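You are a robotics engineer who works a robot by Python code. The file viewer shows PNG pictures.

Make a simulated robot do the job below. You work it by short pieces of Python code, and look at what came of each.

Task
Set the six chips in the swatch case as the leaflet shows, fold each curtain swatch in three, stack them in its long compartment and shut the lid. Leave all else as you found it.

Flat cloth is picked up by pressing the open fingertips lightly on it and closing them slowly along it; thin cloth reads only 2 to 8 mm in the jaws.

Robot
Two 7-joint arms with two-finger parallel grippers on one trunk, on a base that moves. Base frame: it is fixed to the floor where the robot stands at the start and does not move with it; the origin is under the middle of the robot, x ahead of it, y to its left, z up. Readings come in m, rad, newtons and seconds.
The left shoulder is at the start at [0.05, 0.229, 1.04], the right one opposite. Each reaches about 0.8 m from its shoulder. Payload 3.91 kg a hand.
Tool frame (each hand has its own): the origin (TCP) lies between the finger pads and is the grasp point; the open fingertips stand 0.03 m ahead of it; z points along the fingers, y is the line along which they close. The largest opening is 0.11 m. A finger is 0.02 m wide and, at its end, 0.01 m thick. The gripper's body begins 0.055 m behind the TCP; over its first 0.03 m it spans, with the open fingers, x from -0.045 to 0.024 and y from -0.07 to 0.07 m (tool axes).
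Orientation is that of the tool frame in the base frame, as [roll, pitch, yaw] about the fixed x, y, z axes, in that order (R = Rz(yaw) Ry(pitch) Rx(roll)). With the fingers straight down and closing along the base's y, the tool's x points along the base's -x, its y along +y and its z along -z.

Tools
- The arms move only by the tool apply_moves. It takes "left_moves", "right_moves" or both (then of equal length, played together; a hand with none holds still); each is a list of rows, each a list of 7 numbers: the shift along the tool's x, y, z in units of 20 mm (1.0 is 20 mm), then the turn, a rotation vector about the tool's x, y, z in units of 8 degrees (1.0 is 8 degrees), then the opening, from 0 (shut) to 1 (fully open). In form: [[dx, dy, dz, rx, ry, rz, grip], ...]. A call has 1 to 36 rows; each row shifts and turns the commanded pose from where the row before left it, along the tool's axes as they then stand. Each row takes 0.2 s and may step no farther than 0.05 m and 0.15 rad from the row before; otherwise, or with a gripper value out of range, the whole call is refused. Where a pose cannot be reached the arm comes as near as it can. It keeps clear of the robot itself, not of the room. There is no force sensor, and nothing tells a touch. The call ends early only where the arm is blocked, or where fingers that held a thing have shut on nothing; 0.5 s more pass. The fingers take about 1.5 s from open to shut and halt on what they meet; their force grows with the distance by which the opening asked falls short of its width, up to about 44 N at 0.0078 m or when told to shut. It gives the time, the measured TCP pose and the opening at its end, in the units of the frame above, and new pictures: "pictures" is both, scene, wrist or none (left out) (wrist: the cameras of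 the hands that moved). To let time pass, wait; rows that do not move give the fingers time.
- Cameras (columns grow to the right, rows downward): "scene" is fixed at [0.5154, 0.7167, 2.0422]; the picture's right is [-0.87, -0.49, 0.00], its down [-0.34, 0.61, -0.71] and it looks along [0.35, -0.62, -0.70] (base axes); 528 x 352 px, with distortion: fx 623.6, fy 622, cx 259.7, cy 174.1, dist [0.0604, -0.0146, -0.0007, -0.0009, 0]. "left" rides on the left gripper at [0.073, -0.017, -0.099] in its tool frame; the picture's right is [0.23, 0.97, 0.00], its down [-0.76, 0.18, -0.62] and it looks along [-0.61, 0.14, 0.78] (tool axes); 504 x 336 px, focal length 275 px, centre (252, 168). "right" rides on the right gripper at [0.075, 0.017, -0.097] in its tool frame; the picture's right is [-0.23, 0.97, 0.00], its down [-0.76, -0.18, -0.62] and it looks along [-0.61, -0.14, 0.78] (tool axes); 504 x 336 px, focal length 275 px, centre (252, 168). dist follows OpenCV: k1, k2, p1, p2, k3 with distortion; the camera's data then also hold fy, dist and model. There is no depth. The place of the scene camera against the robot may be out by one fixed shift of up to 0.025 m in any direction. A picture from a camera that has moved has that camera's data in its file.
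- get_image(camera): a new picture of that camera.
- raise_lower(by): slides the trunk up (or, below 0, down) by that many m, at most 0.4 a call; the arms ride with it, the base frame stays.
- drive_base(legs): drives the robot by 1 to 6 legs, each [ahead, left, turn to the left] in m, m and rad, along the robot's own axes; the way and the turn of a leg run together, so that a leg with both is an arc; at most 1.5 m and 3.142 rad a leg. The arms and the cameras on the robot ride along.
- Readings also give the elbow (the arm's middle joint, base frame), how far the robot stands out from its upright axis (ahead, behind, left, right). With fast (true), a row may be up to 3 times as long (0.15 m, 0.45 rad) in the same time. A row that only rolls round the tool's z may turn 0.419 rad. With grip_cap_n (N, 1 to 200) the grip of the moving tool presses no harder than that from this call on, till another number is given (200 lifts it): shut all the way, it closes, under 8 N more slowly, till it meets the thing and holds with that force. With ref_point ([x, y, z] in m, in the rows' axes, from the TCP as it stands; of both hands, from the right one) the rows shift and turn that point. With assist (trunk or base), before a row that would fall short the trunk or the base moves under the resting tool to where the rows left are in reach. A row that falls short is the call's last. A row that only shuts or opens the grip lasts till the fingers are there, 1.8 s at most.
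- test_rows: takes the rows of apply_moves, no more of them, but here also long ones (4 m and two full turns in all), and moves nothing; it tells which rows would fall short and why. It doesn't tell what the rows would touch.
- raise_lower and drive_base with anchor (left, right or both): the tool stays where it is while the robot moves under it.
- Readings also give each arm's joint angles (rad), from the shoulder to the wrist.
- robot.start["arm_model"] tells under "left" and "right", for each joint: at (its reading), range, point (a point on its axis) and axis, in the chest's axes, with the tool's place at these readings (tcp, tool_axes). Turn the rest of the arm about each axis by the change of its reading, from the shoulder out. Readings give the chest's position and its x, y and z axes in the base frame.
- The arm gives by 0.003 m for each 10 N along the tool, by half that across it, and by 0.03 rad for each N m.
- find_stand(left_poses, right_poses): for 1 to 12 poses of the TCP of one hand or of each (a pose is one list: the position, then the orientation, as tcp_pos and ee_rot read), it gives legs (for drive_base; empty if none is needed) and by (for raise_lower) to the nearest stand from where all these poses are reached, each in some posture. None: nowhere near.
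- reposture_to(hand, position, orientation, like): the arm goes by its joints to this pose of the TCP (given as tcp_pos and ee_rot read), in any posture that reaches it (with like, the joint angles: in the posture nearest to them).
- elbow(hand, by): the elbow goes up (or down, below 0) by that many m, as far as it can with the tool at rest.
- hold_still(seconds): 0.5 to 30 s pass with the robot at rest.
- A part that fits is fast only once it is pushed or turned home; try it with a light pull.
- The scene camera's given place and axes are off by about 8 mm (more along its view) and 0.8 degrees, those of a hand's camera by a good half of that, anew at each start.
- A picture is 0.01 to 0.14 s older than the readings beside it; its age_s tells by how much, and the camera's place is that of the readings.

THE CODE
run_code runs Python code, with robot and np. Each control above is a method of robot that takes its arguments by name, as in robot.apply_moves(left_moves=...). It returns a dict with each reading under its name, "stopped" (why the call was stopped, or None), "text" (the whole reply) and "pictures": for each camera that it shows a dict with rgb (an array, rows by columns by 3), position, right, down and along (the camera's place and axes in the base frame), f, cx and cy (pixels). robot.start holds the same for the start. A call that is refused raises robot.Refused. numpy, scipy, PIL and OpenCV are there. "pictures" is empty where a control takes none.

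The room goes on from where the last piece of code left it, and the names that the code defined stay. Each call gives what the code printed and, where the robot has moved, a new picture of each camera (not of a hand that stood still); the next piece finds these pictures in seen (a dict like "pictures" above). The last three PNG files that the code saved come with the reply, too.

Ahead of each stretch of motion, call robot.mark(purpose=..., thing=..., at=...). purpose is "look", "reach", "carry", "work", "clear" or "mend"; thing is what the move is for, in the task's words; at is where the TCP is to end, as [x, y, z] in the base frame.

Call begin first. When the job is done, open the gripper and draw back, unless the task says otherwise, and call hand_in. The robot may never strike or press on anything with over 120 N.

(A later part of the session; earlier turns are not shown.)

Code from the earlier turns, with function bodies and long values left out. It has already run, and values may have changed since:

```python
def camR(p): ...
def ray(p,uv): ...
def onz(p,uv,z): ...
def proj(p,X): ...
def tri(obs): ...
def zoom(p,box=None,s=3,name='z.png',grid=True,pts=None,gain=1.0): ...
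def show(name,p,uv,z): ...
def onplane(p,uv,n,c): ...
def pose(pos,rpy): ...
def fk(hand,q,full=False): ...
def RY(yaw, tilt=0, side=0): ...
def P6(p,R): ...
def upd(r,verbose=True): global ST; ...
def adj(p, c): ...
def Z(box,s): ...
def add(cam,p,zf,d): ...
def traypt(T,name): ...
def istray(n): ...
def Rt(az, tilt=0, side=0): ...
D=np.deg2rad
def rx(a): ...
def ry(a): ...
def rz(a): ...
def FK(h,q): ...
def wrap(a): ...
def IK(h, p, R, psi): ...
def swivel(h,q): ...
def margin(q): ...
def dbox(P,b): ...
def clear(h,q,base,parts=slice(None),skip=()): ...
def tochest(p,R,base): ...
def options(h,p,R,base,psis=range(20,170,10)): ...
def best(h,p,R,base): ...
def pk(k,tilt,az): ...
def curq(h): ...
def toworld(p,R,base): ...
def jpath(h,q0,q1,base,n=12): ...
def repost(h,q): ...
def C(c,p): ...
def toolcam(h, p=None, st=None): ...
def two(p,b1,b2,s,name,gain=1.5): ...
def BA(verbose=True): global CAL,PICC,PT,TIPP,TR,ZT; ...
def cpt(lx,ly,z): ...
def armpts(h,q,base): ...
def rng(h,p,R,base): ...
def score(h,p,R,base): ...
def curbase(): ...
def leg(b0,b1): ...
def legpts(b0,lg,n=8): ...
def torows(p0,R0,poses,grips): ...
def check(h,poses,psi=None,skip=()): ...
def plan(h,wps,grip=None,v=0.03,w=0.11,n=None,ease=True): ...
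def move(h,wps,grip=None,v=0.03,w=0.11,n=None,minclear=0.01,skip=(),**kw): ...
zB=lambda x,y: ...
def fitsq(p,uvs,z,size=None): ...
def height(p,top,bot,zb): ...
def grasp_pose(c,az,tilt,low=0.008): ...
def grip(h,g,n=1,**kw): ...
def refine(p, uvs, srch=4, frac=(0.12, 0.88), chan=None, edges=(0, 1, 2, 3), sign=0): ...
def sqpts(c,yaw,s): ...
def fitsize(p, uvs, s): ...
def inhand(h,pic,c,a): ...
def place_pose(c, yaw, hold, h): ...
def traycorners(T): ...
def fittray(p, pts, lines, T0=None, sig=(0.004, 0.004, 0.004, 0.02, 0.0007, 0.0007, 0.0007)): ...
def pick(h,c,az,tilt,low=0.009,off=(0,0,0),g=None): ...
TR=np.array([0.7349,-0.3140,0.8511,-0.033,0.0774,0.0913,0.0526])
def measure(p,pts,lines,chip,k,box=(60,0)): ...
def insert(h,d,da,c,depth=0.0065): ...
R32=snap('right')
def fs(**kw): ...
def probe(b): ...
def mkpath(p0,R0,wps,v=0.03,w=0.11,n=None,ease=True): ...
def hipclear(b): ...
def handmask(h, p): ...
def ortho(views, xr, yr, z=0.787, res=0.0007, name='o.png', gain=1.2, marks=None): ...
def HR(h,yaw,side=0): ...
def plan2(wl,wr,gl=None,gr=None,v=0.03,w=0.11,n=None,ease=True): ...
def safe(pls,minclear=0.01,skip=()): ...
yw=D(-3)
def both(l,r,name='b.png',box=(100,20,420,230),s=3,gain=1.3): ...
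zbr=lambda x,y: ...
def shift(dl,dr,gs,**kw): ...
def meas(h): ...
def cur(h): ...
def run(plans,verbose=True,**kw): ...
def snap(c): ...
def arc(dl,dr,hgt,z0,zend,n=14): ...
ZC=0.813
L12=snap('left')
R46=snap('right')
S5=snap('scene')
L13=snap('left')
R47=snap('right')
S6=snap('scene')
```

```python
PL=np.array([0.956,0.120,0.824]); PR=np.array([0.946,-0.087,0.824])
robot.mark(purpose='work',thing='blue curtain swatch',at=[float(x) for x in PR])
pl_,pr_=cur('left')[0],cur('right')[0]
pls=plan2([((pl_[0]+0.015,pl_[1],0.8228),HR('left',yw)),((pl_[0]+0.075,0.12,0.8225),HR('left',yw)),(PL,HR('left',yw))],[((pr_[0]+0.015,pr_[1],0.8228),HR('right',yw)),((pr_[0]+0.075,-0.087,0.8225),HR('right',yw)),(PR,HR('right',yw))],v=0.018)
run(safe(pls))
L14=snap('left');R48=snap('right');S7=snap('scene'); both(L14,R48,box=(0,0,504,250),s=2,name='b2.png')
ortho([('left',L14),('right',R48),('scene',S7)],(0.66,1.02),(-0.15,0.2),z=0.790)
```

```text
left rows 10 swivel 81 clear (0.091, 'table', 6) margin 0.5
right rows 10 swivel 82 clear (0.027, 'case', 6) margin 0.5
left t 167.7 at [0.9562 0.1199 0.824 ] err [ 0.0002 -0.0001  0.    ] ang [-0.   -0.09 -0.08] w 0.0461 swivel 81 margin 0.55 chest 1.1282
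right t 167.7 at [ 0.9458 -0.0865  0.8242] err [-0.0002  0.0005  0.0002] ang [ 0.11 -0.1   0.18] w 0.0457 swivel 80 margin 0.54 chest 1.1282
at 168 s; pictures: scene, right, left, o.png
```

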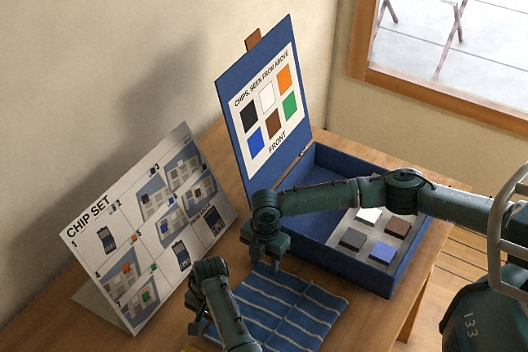

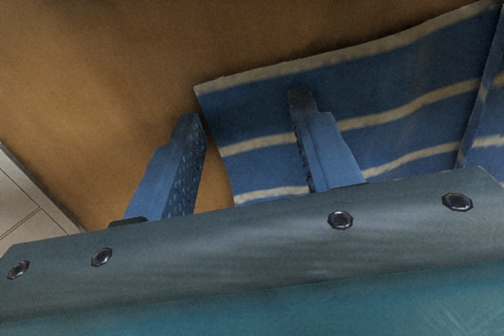

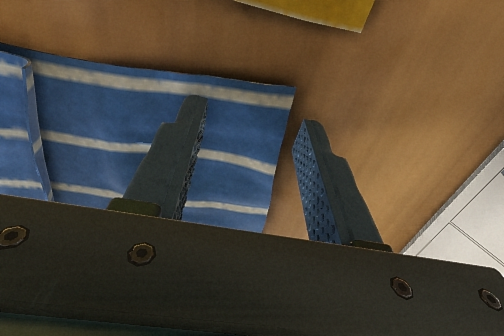

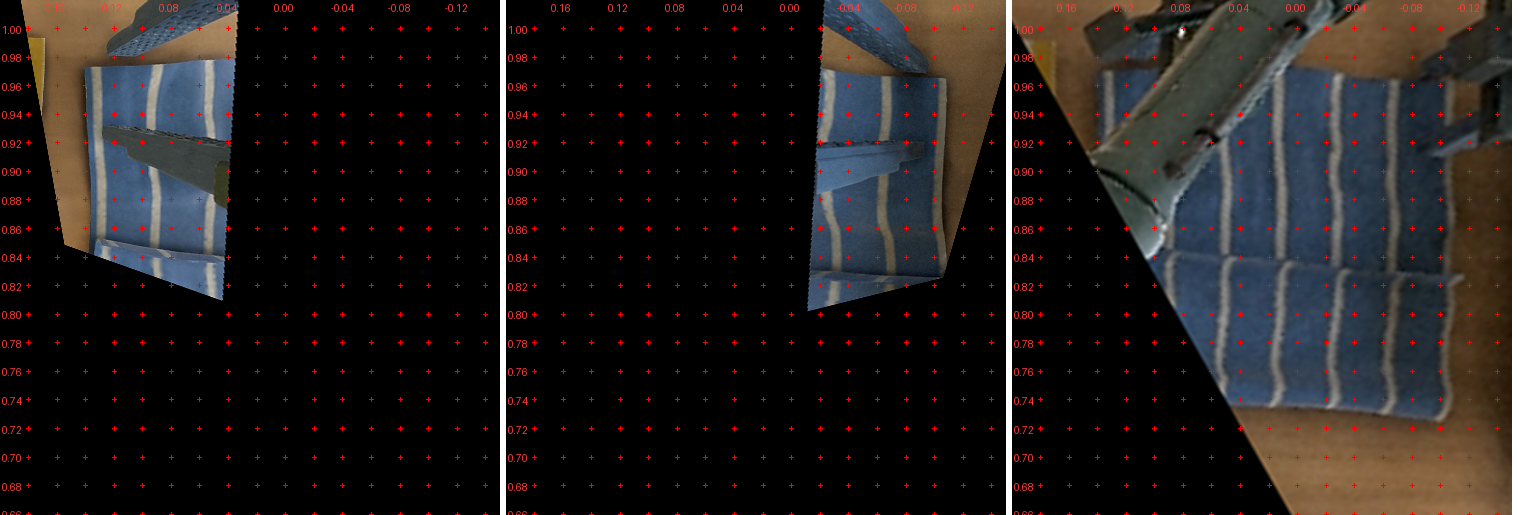

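```python
two(L14,(0,30,110,220),(400,0,504,190),6,'b.png',gain=1.6)
zoom(S7,(250,255,360,352),10,name='s.png',gain=1.5)
```

```text
at 168 s; pictures: b.png, s.png
```

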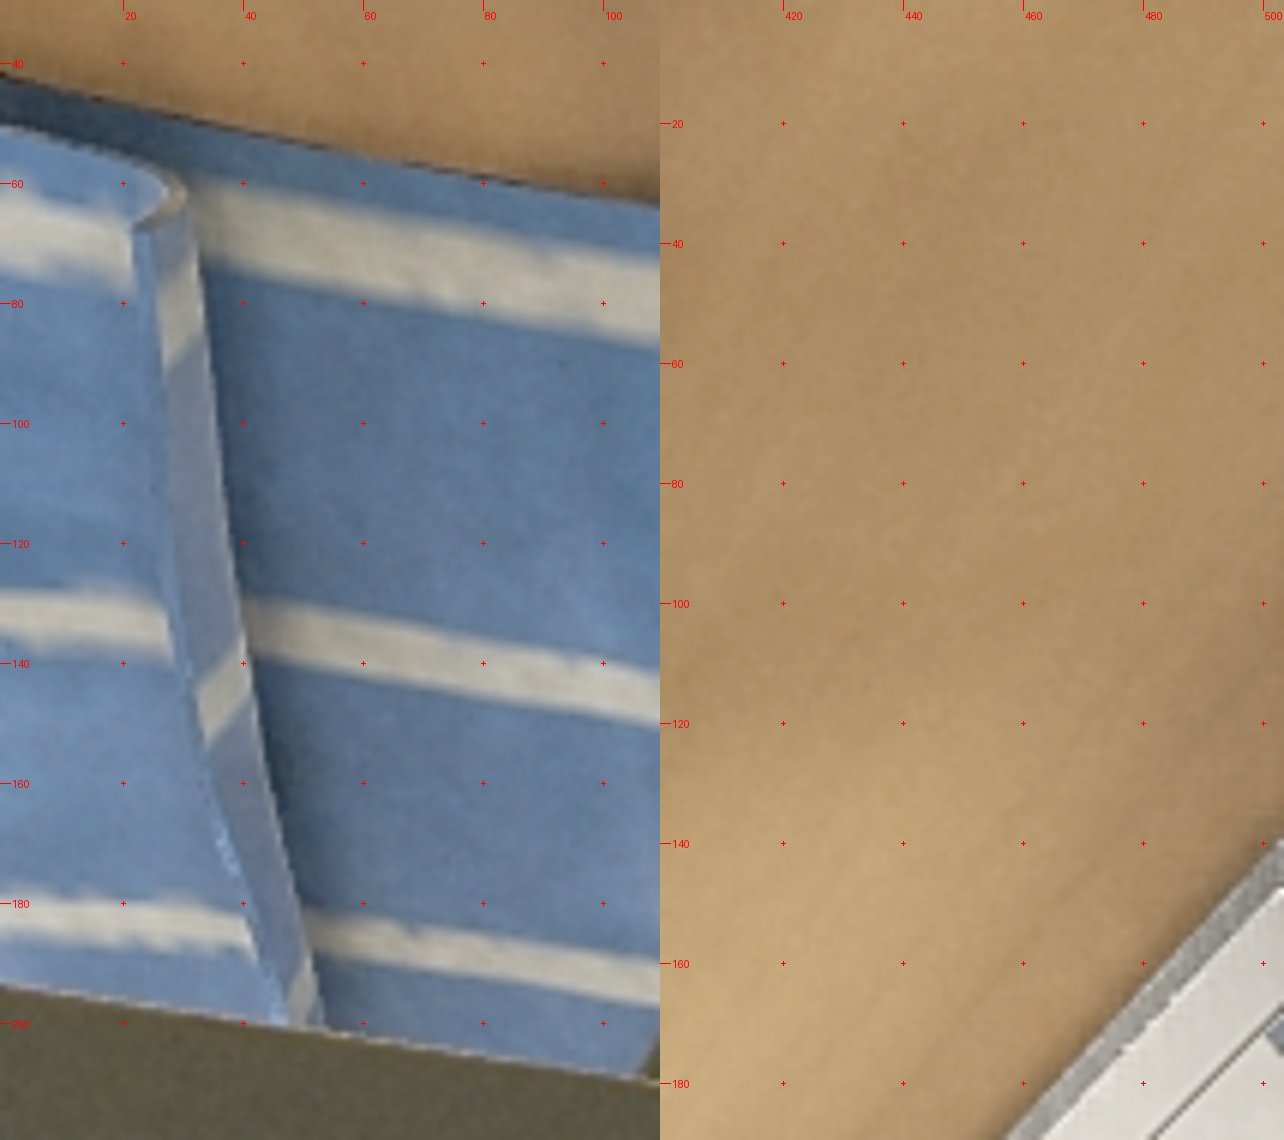

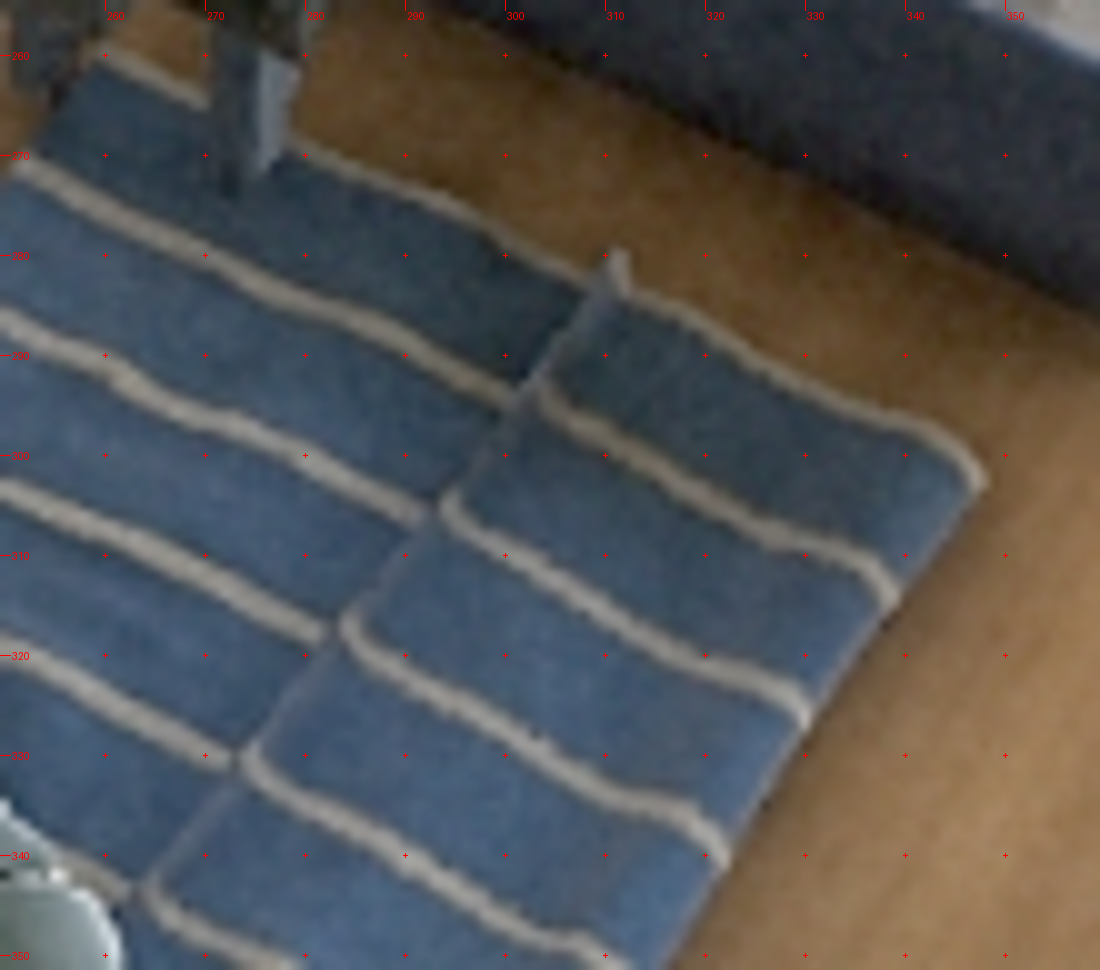

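```python
robot.mark(purpose='work',thing='blue curtain swatch',at=[0.946,-0.087,0.811])
def press(dz_rows,g):
    pls={}
    for h in ('left','right'):
        p,R=cur(h); pls[h]=([(np.array([p[0],p[1],z]),R) for z in dz_rows],[g]*len(dz_rows))
    return run(pls)
press([0.817,0.813,0.8105],0.42)
ez=[meas(h)[0][2]-cur(h)[0][2] for h in ('left','right')]; print(ez)
```

```text
left t 168.8 at [0.9562 0.1201 0.8127] err [0.0002 0.0001 0.0022] ang [-0.07 -0.2  -0.08] w 0.0461 swivel 81 margin 0.57 chest 1.1285
right t 168.8 at [ 0.9461 -0.0867  0.8138] err [0.0001 0.0003 0.0033] ang [ 0.11 -0.1   0.12] w 0.0457 swivel 80 margin 0.56 chest 1.1285
[np.float64(0.0021999999999999797), np.float64(0.0032999999999999696)]
at 169 s; pictures: scene, right, left
```

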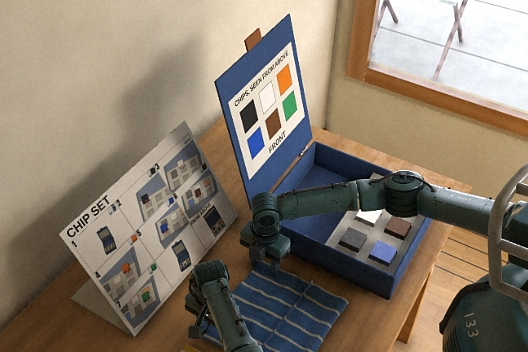

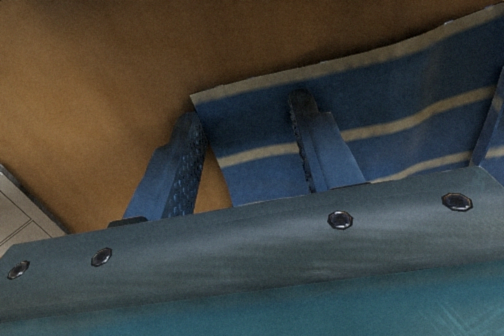

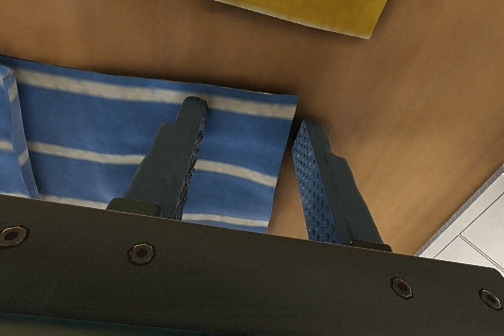

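```python
shift([0,0,0],[0,0,0],[0.32,0.22,0.125,0.0])
L15=snap('left');R49=snap('right');S8=snap('scene'); both(L15,R49,name='b2.png')
ortho([('left',L15),('right',R49),('scene',S8)],(0.66,1.02),(-0.15,0.2),z=0.790)
```

```text
left t 175.5 at [0.9573 0.1198 0.8124] err [ 0.0013 -0.0002  0.0019] ang [ 0.17  0.01 -0.2 ] w 0.0022 swivel 81 margin 0.57 chest 1.1279
right t 175.5 at [ 0.9469 -0.0859  0.8136] err [0.0009 0.0011 0.0031] ang [ 0.17 -0.1   0.12] w 0.0043 swivel 82 margin 0.58 chest 1.1279
at 176 s; pictures: scene, right, left, b2.png, o.png
```

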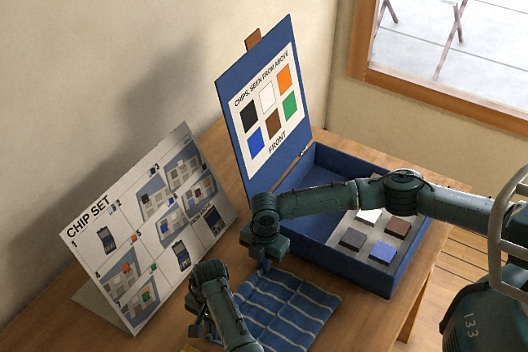

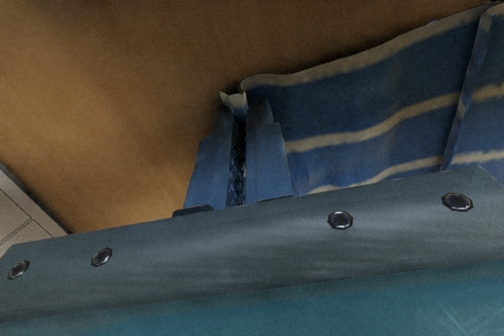

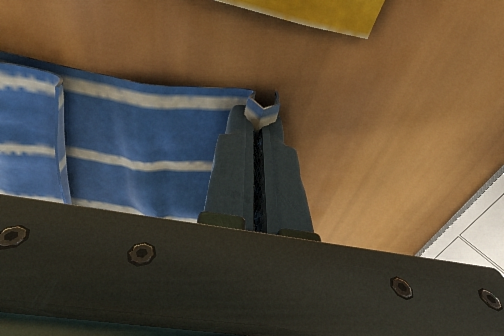

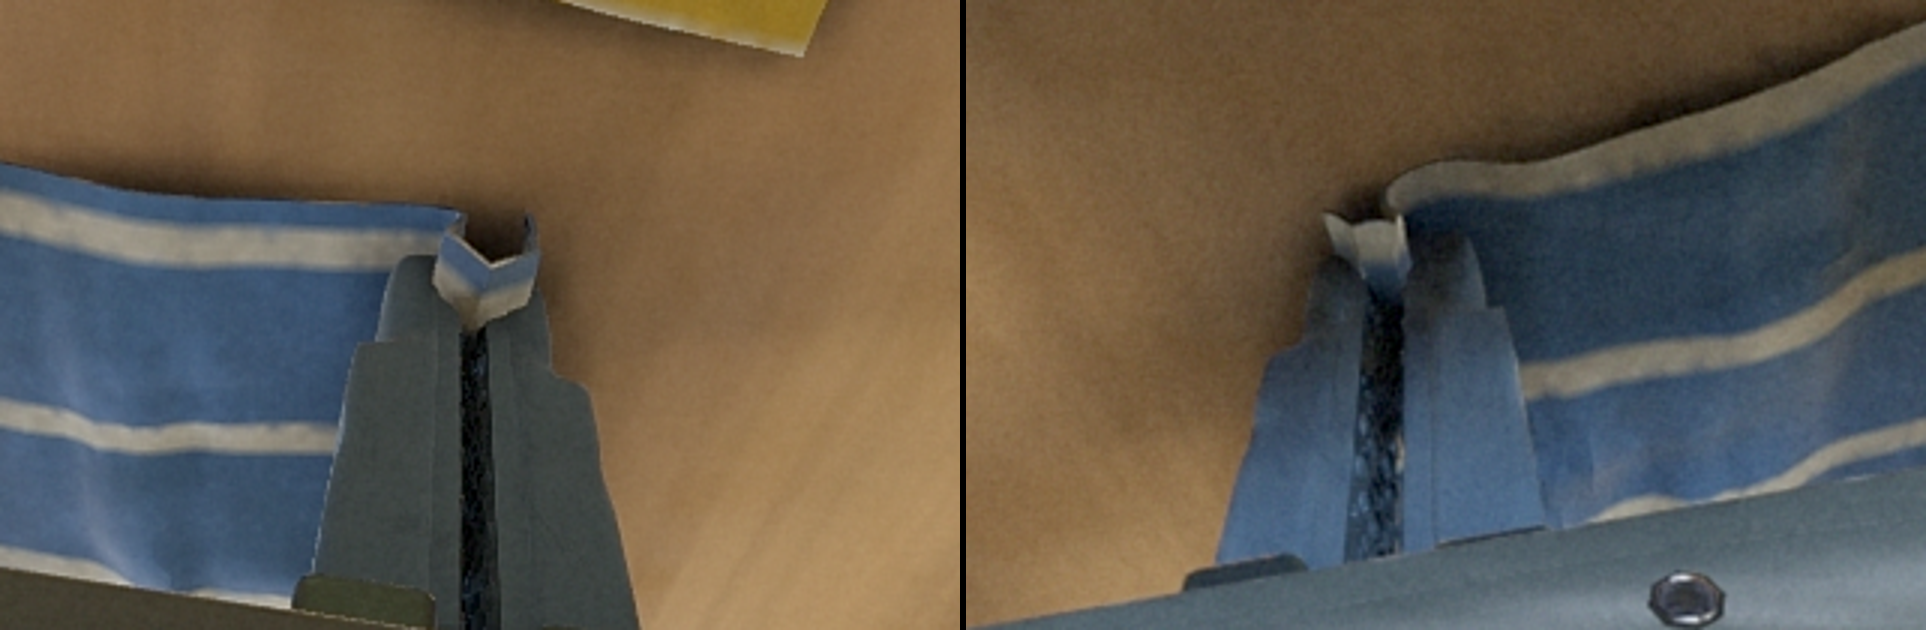

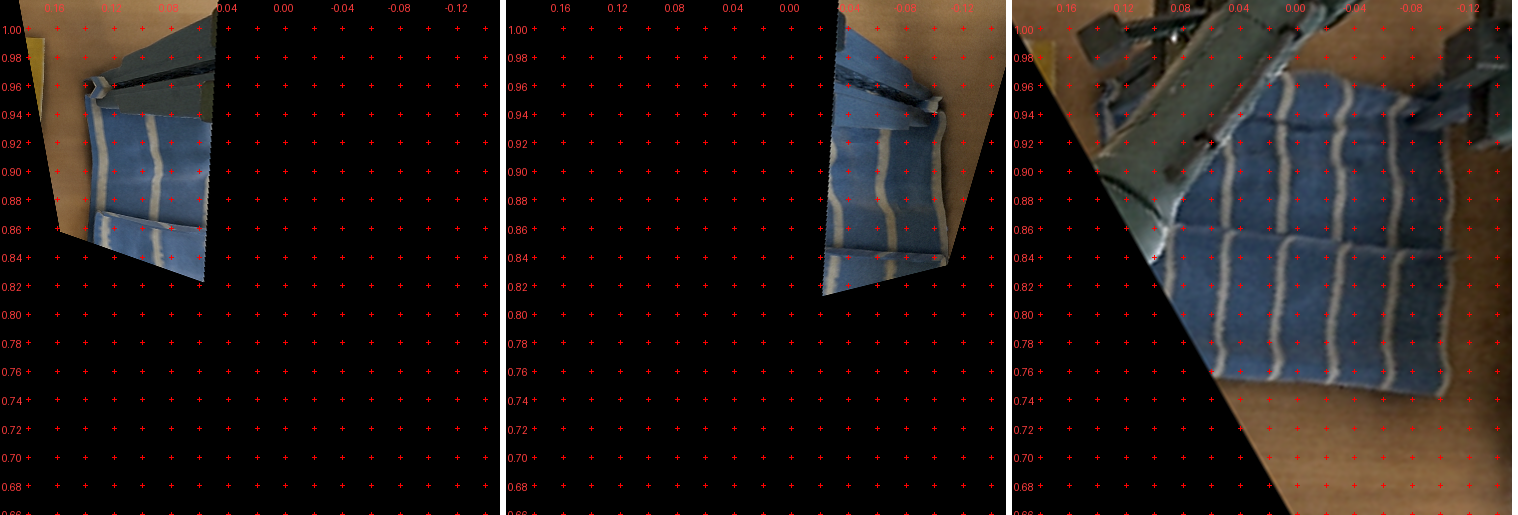

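```python
robot.mark(purpose='work',thing='blue curtain swatch',at=[0.788,-0.083,0.83])
run(safe(arc((-0.141,0.003),(-0.158,0.004),0.06,ZC,0.017)))
L16=snap('left');R50=snap('right');S9=snap('scene'); both(L16,R50,name='b2.png',box=(90,20,420,230))
ortho([('left',L16),('right',R50),('scene',S9)],(0.66,0.96),(-0.15,0.2),z=0.795)
```

```text
left rows 14 swivel 81 clear (0.087, 'table', 0) margin 0.41
right rows 14 swivel 82 clear (0.023, 'case', 0) margin 0.42
left t 178.8 at [0.8155 0.1233 0.8303] err [0.0005 0.0003 0.0003] ang [ 0.19  0.31 -0.2 ] w 0.0022 swivel 81 margin 0.48 chest 1.1288
right t 178.8 at [ 0.7882 -0.0826  0.8301] err [0.0002 0.0004 0.0001] ang [0.01 0.21 0.18] w 0.0022 swivel 81 margin 0.48 chest 1.1288
at 179 s; pictures: scene, right, left, b2.png, o.png
```

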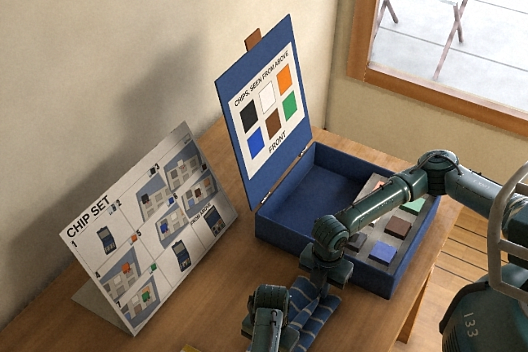

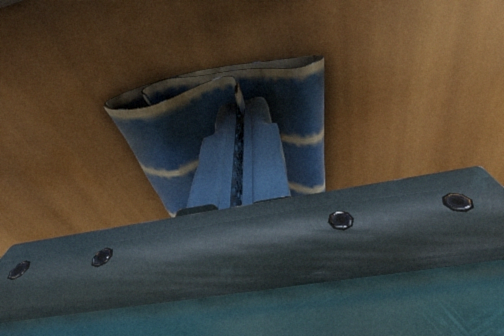

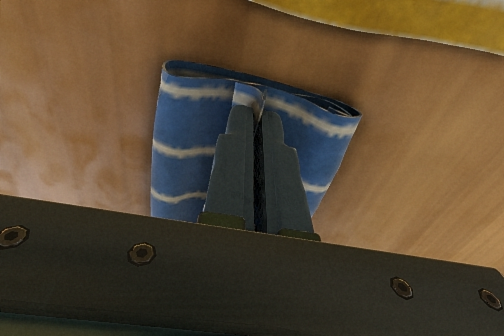

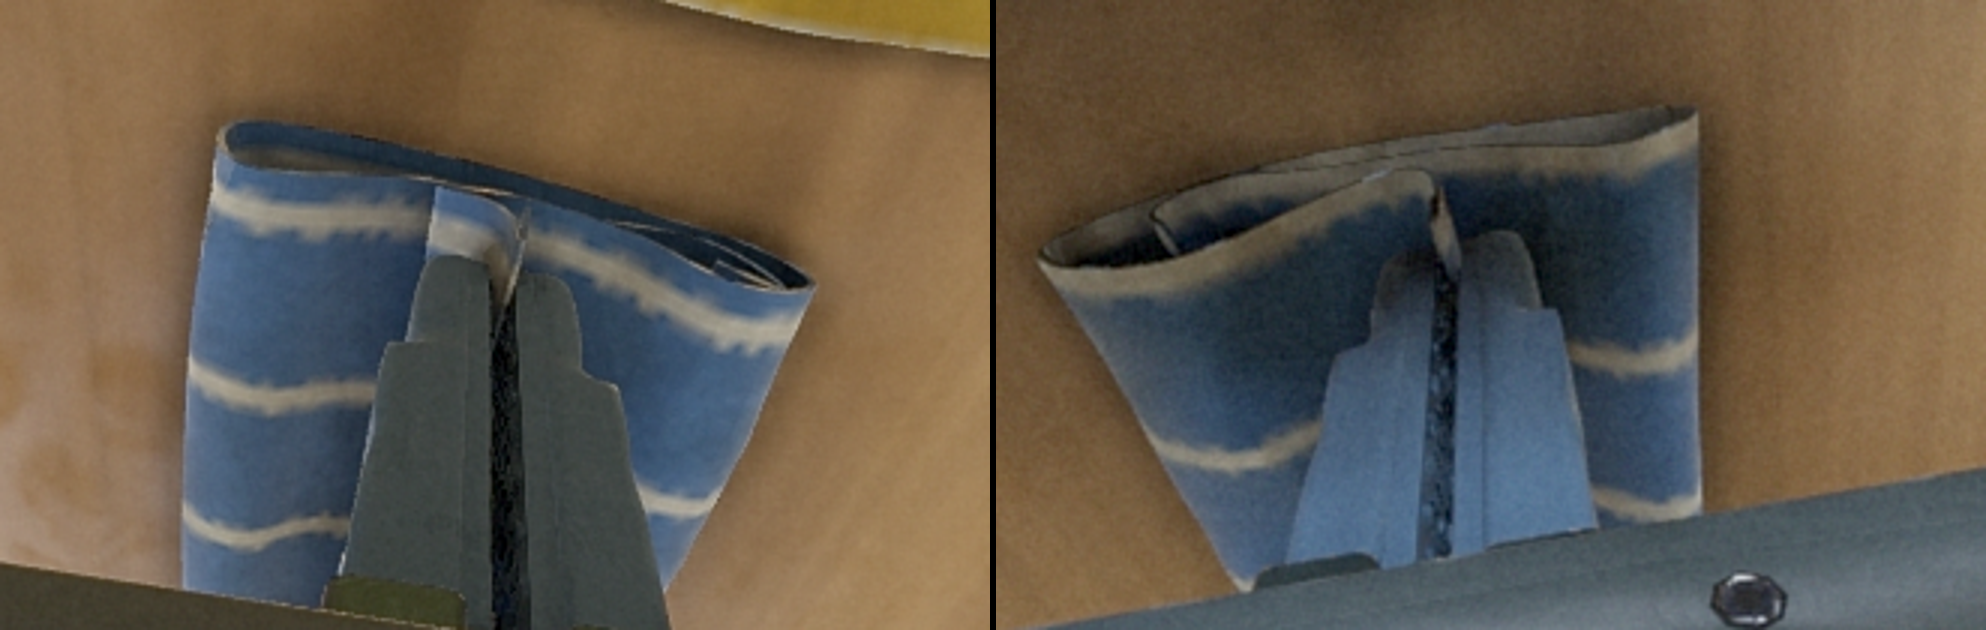

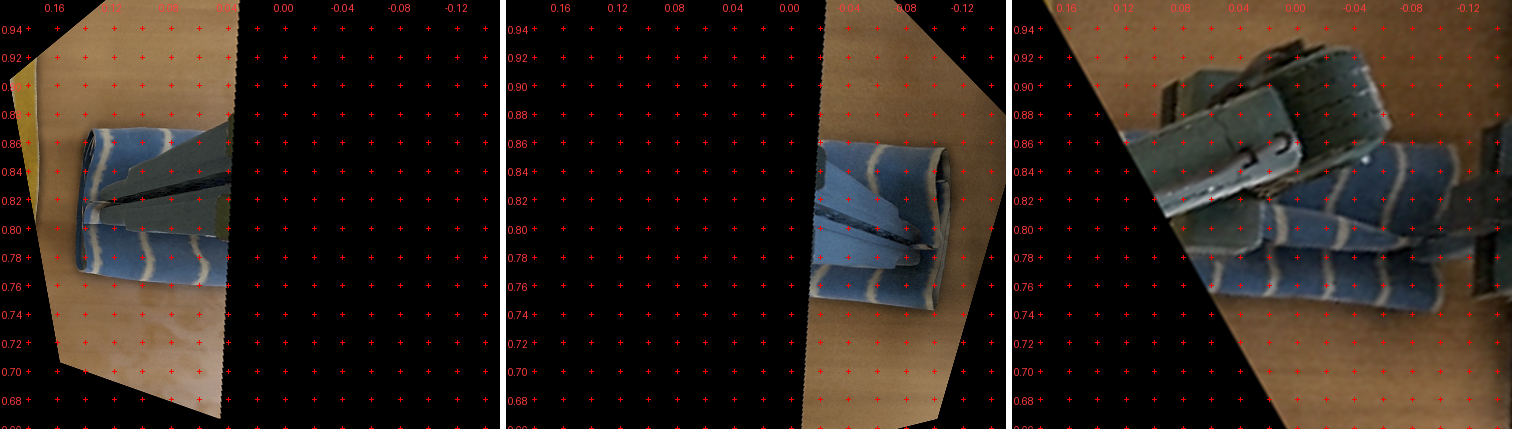

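```python
shift([-0.026,0.001,0.002],[-0.026,0.001,0.002],[0.15,0.3,0.45,0.56])
L17=snap('left');R51=snap('right');S10=snap('scene'); both(L17,R51,name='b2.png',box=(90,20,420,230),gain=1.5)
ortho([('left',L17),('right',R51),('scene',S10)],(0.66,0.96),(-0.15,0.2),z=0.795)
```

```text
left t 180.1 at [0.7894 0.1246 0.8322] err [0.0004 0.0006 0.0002] ang [ 0.18  0.2  -0.08] w 0.0612 swivel 81 margin 0.47 chest 1.1288
right t 180.1 at [ 0.7621 -0.0815  0.8322] err [0.0001 0.0005 0.0002] ang [0.   0.09 0.3 ] w 0.0616 swivel 81 margin 0.47 chest 1.1288
at 181 s; pictures: scene, right, left, b2.png, o.png
```

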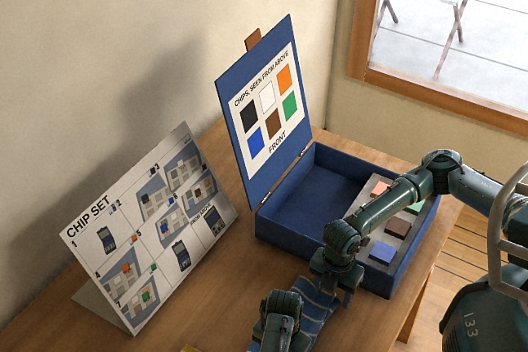

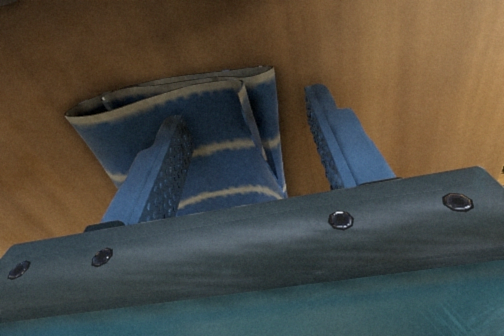

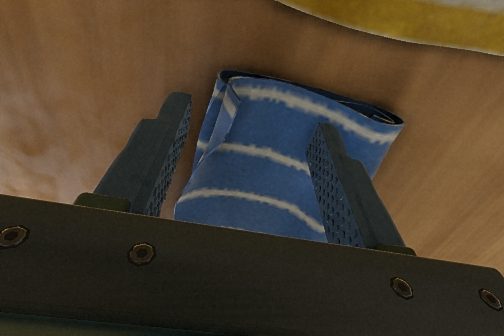

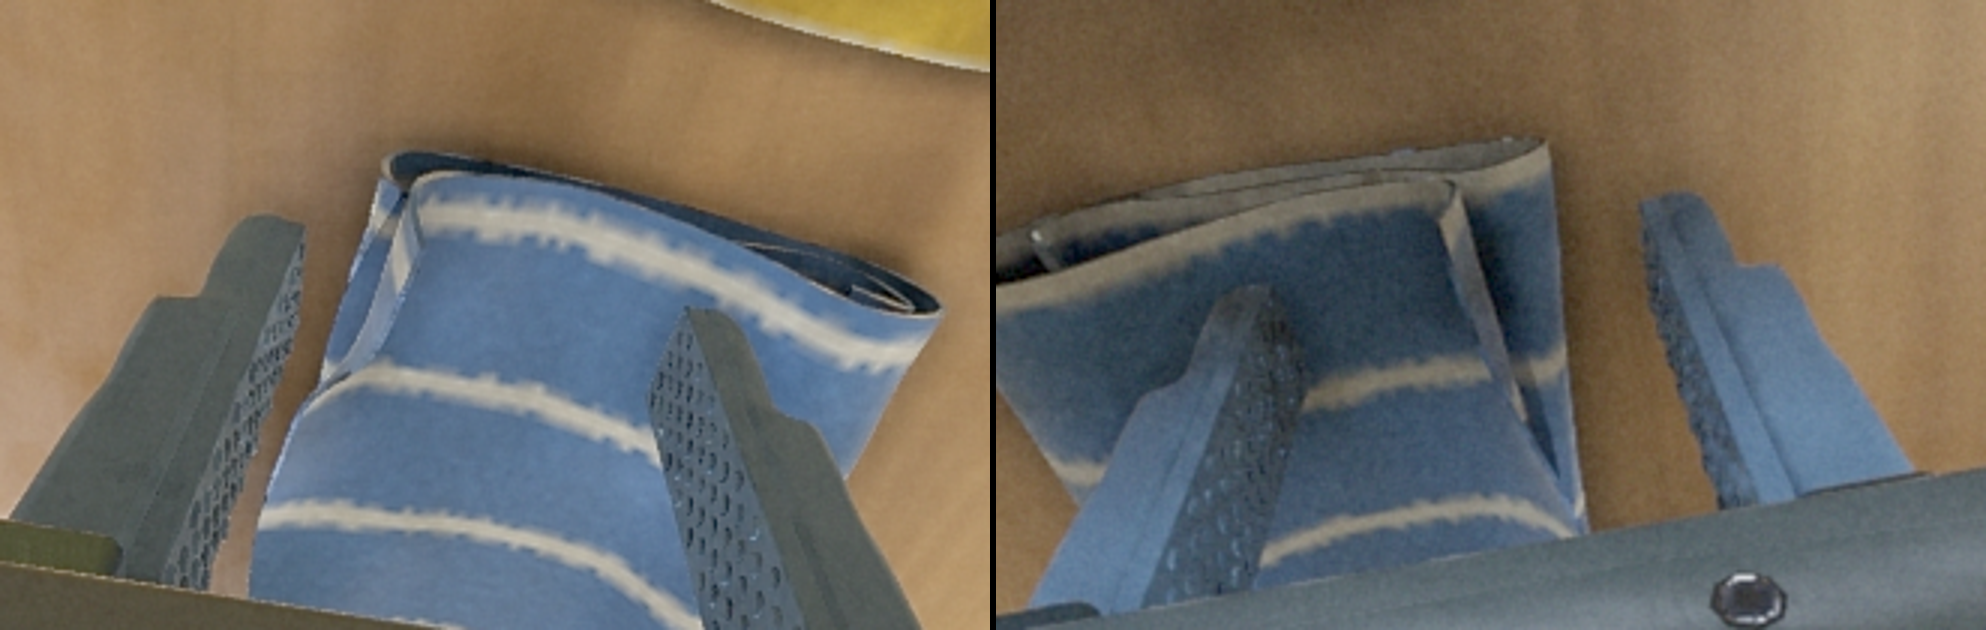

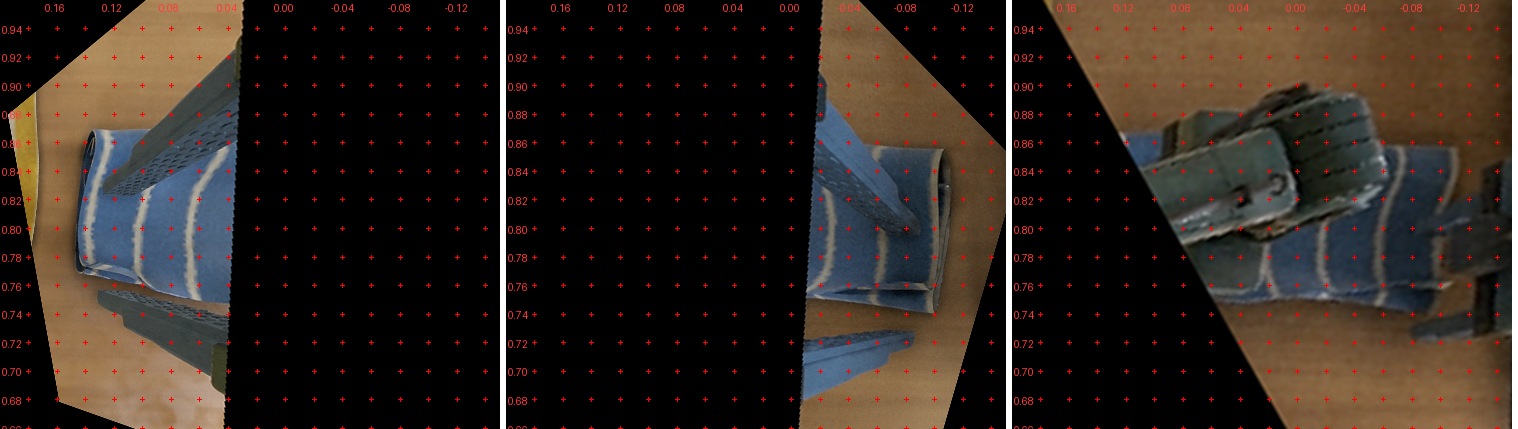

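```python
print('back wall foot',rz(TR[3]).T@(onz(C('right',R32),np.array((1215,300))/3,0.791)-TR[:3]),'inner rim',rz(TR[3]).T@(onz(C('right',R32),np.array((1352,300))/3,0.873)-TR[:3]), 'divider foot',rz(TR[3]).T@(onz(C('right',R32),np.array((728,300))/3,0.791)-TR[:3]))
robot.mark(purpose='reach',thing='folded blue curtain swatch',at=[0.763,-0.082,0.813])
yp=D(-5)
pls={h:([(np.array([P[0],P[1],z]),HR(h,yp)) for z in (0.828,0.821,0.816,0.8125)],[0.5,0.48,0.48,0.48]) for h,P in (('left',(0.786,0.121)),('right',(0.763,-0.082)))}
run(pls)
L18=snap('left');R52=snap('right'); both(L18,R52,name='b2.png',box=(90,20,420,230),gain=1.5)
```

```text
back wall foot [ 0.2681 -0.1462 -0.0601] inner rim [ 0.268  -0.1528  0.0219] divider foot [ 0.0926 -0.1438 -0.0601]
left t 182.0 at [0.786  0.1211 0.8145] err [0.     0.0001 0.002 ] ang [ 0.11 -0.04  0.08] w 0.0533 swivel 81 margin 0.5 chest 1.1295
right t 182.0 at [ 0.763  -0.0808  0.815 ] err [0.     0.0012 0.0025] ang [-0.02 -0.21 -0.11] w 0.0529 swivel 82 margin 0.51 chest 1.1295
at 182 s; pictures: scene, right, left, b2.png
```

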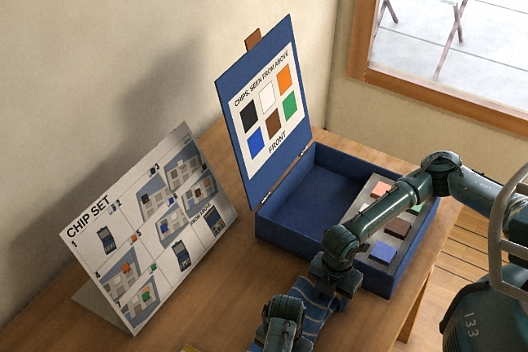

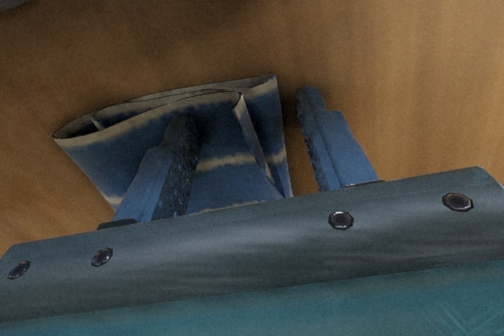

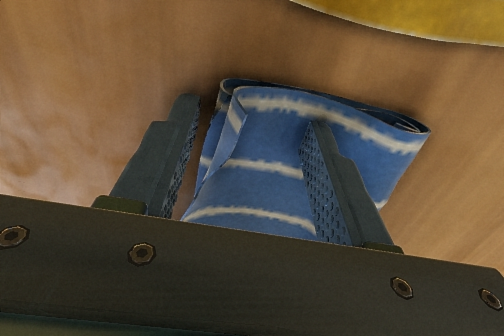

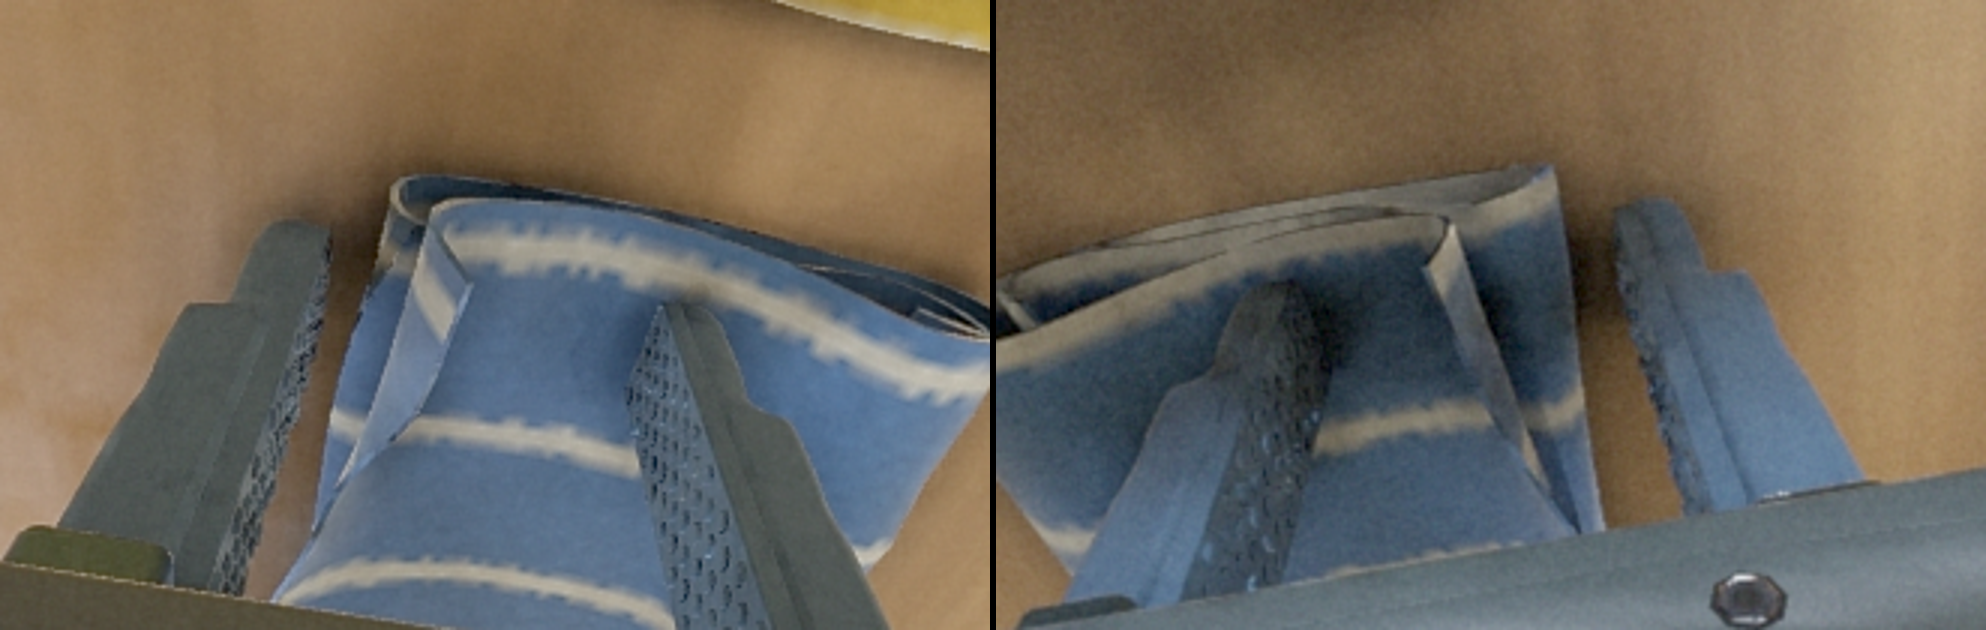

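```python
shift([0,0,0],[0,0,0],[0.36,0.24,0.13,0.0])
L19=snap('left');R53=snap('right'); both(L19,R53,name='b1.png',box=(90,20,420,230),gain=1.5)
```

```text
left t 189.0 at [0.7859 0.1206 0.8146] err [-0.0001 -0.0004  0.0021] ang [ 0.1  -0.22 -0.2 ] w 0.004 swivel 81 margin 0.5 chest 1.1293
right t 189.0 at [ 0.7628 -0.0805  0.8162] err [-0.0002  0.0015  0.0037] ang [ 0.13 -0.51  0.12] w 0.0079 swivel 82 margin 0.51 chest 1.1293
at 189 s; pictures: scene, right, left, b1.png
```

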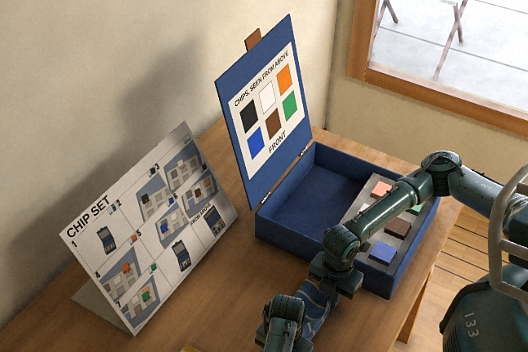

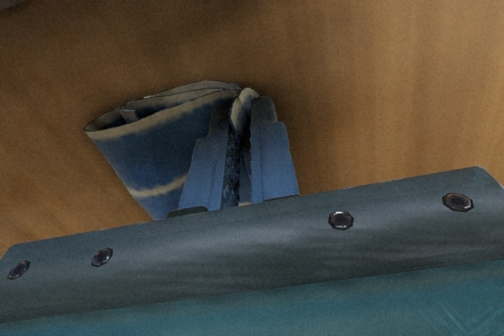

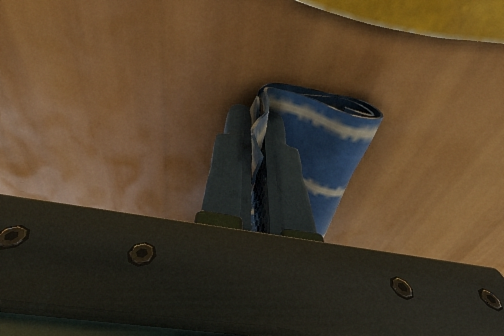

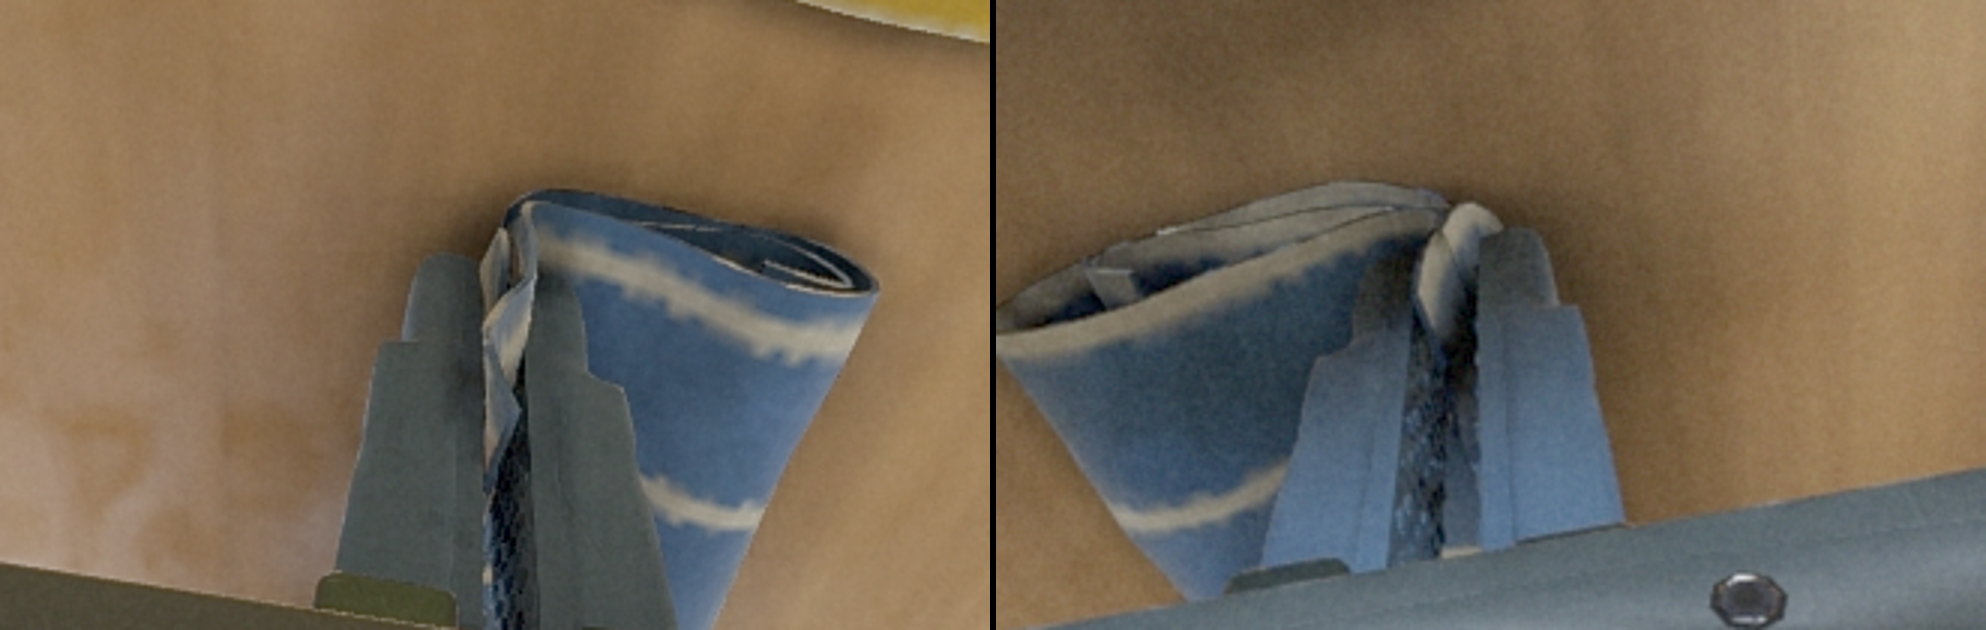

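```python
TRc=np.array([0.7345,-0.314,0.0]); CYc=-0.032
def cp(lx,ly,z): return TRc+rz(CYc)@np.array([lx,ly,0])+np.array([0,0,z])
def body(lx,ly,z):
    b=curbase(); return np.array([b[0],b[1],0])+rz(b[2])@np.array([lx,ly,0])+np.array([0,0,z])
robot.mark(purpose='carry',thing='folded blue curtain swatch',at=[float(x) for x in cp(0.171,-0.102,0.825)])
b=curbase(); pl_,pr_=cur('left')[0],cur('right')[0]
pls=plan2([(pl_+[0.012,0,0.05],HR('left',yp)),(body(0.50,0.092,1.0),HR('left',b[2]))],[(pr_+[0.014,0,0.05],HR('right',yp)),(body(0.50,-0.112,1.0),HR('right',b[2]))],v=0.03)
run(safe(pls))
L20=snap('left');R54=snap('right');S11=snap('scene'); both(L20,R54,name='b1.png',box=(90,20,420,230),gain=1.5); zoom(S11,(220,170,380,330),6,name='s.png',gain=1.4)
```

```text
left rows 9 swivel 81 clear (0.09, 'table', 0) margin 0.24
right rows 9 swivel 82 clear (0.026, 'case', 0) margin 0.25
left t 191.3 at [0.8621 0.1137 1.0012] err [0.0003 0.0001 0.0012] ang [ 0.13  0.26 -0.3 ] w 0.004 swivel 79 margin 0.21 chest 1.1273
right t 191.3 at [ 0.8517 -0.0892  1.0002] err [-0.0004  0.001   0.0002] ang [-0.13 -0.31  0.14] w 0.0032 swivel 79 margin 0.2 chest 1.1273
at 192 s; pictures: scene, right, left, b1.png, s.png
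```

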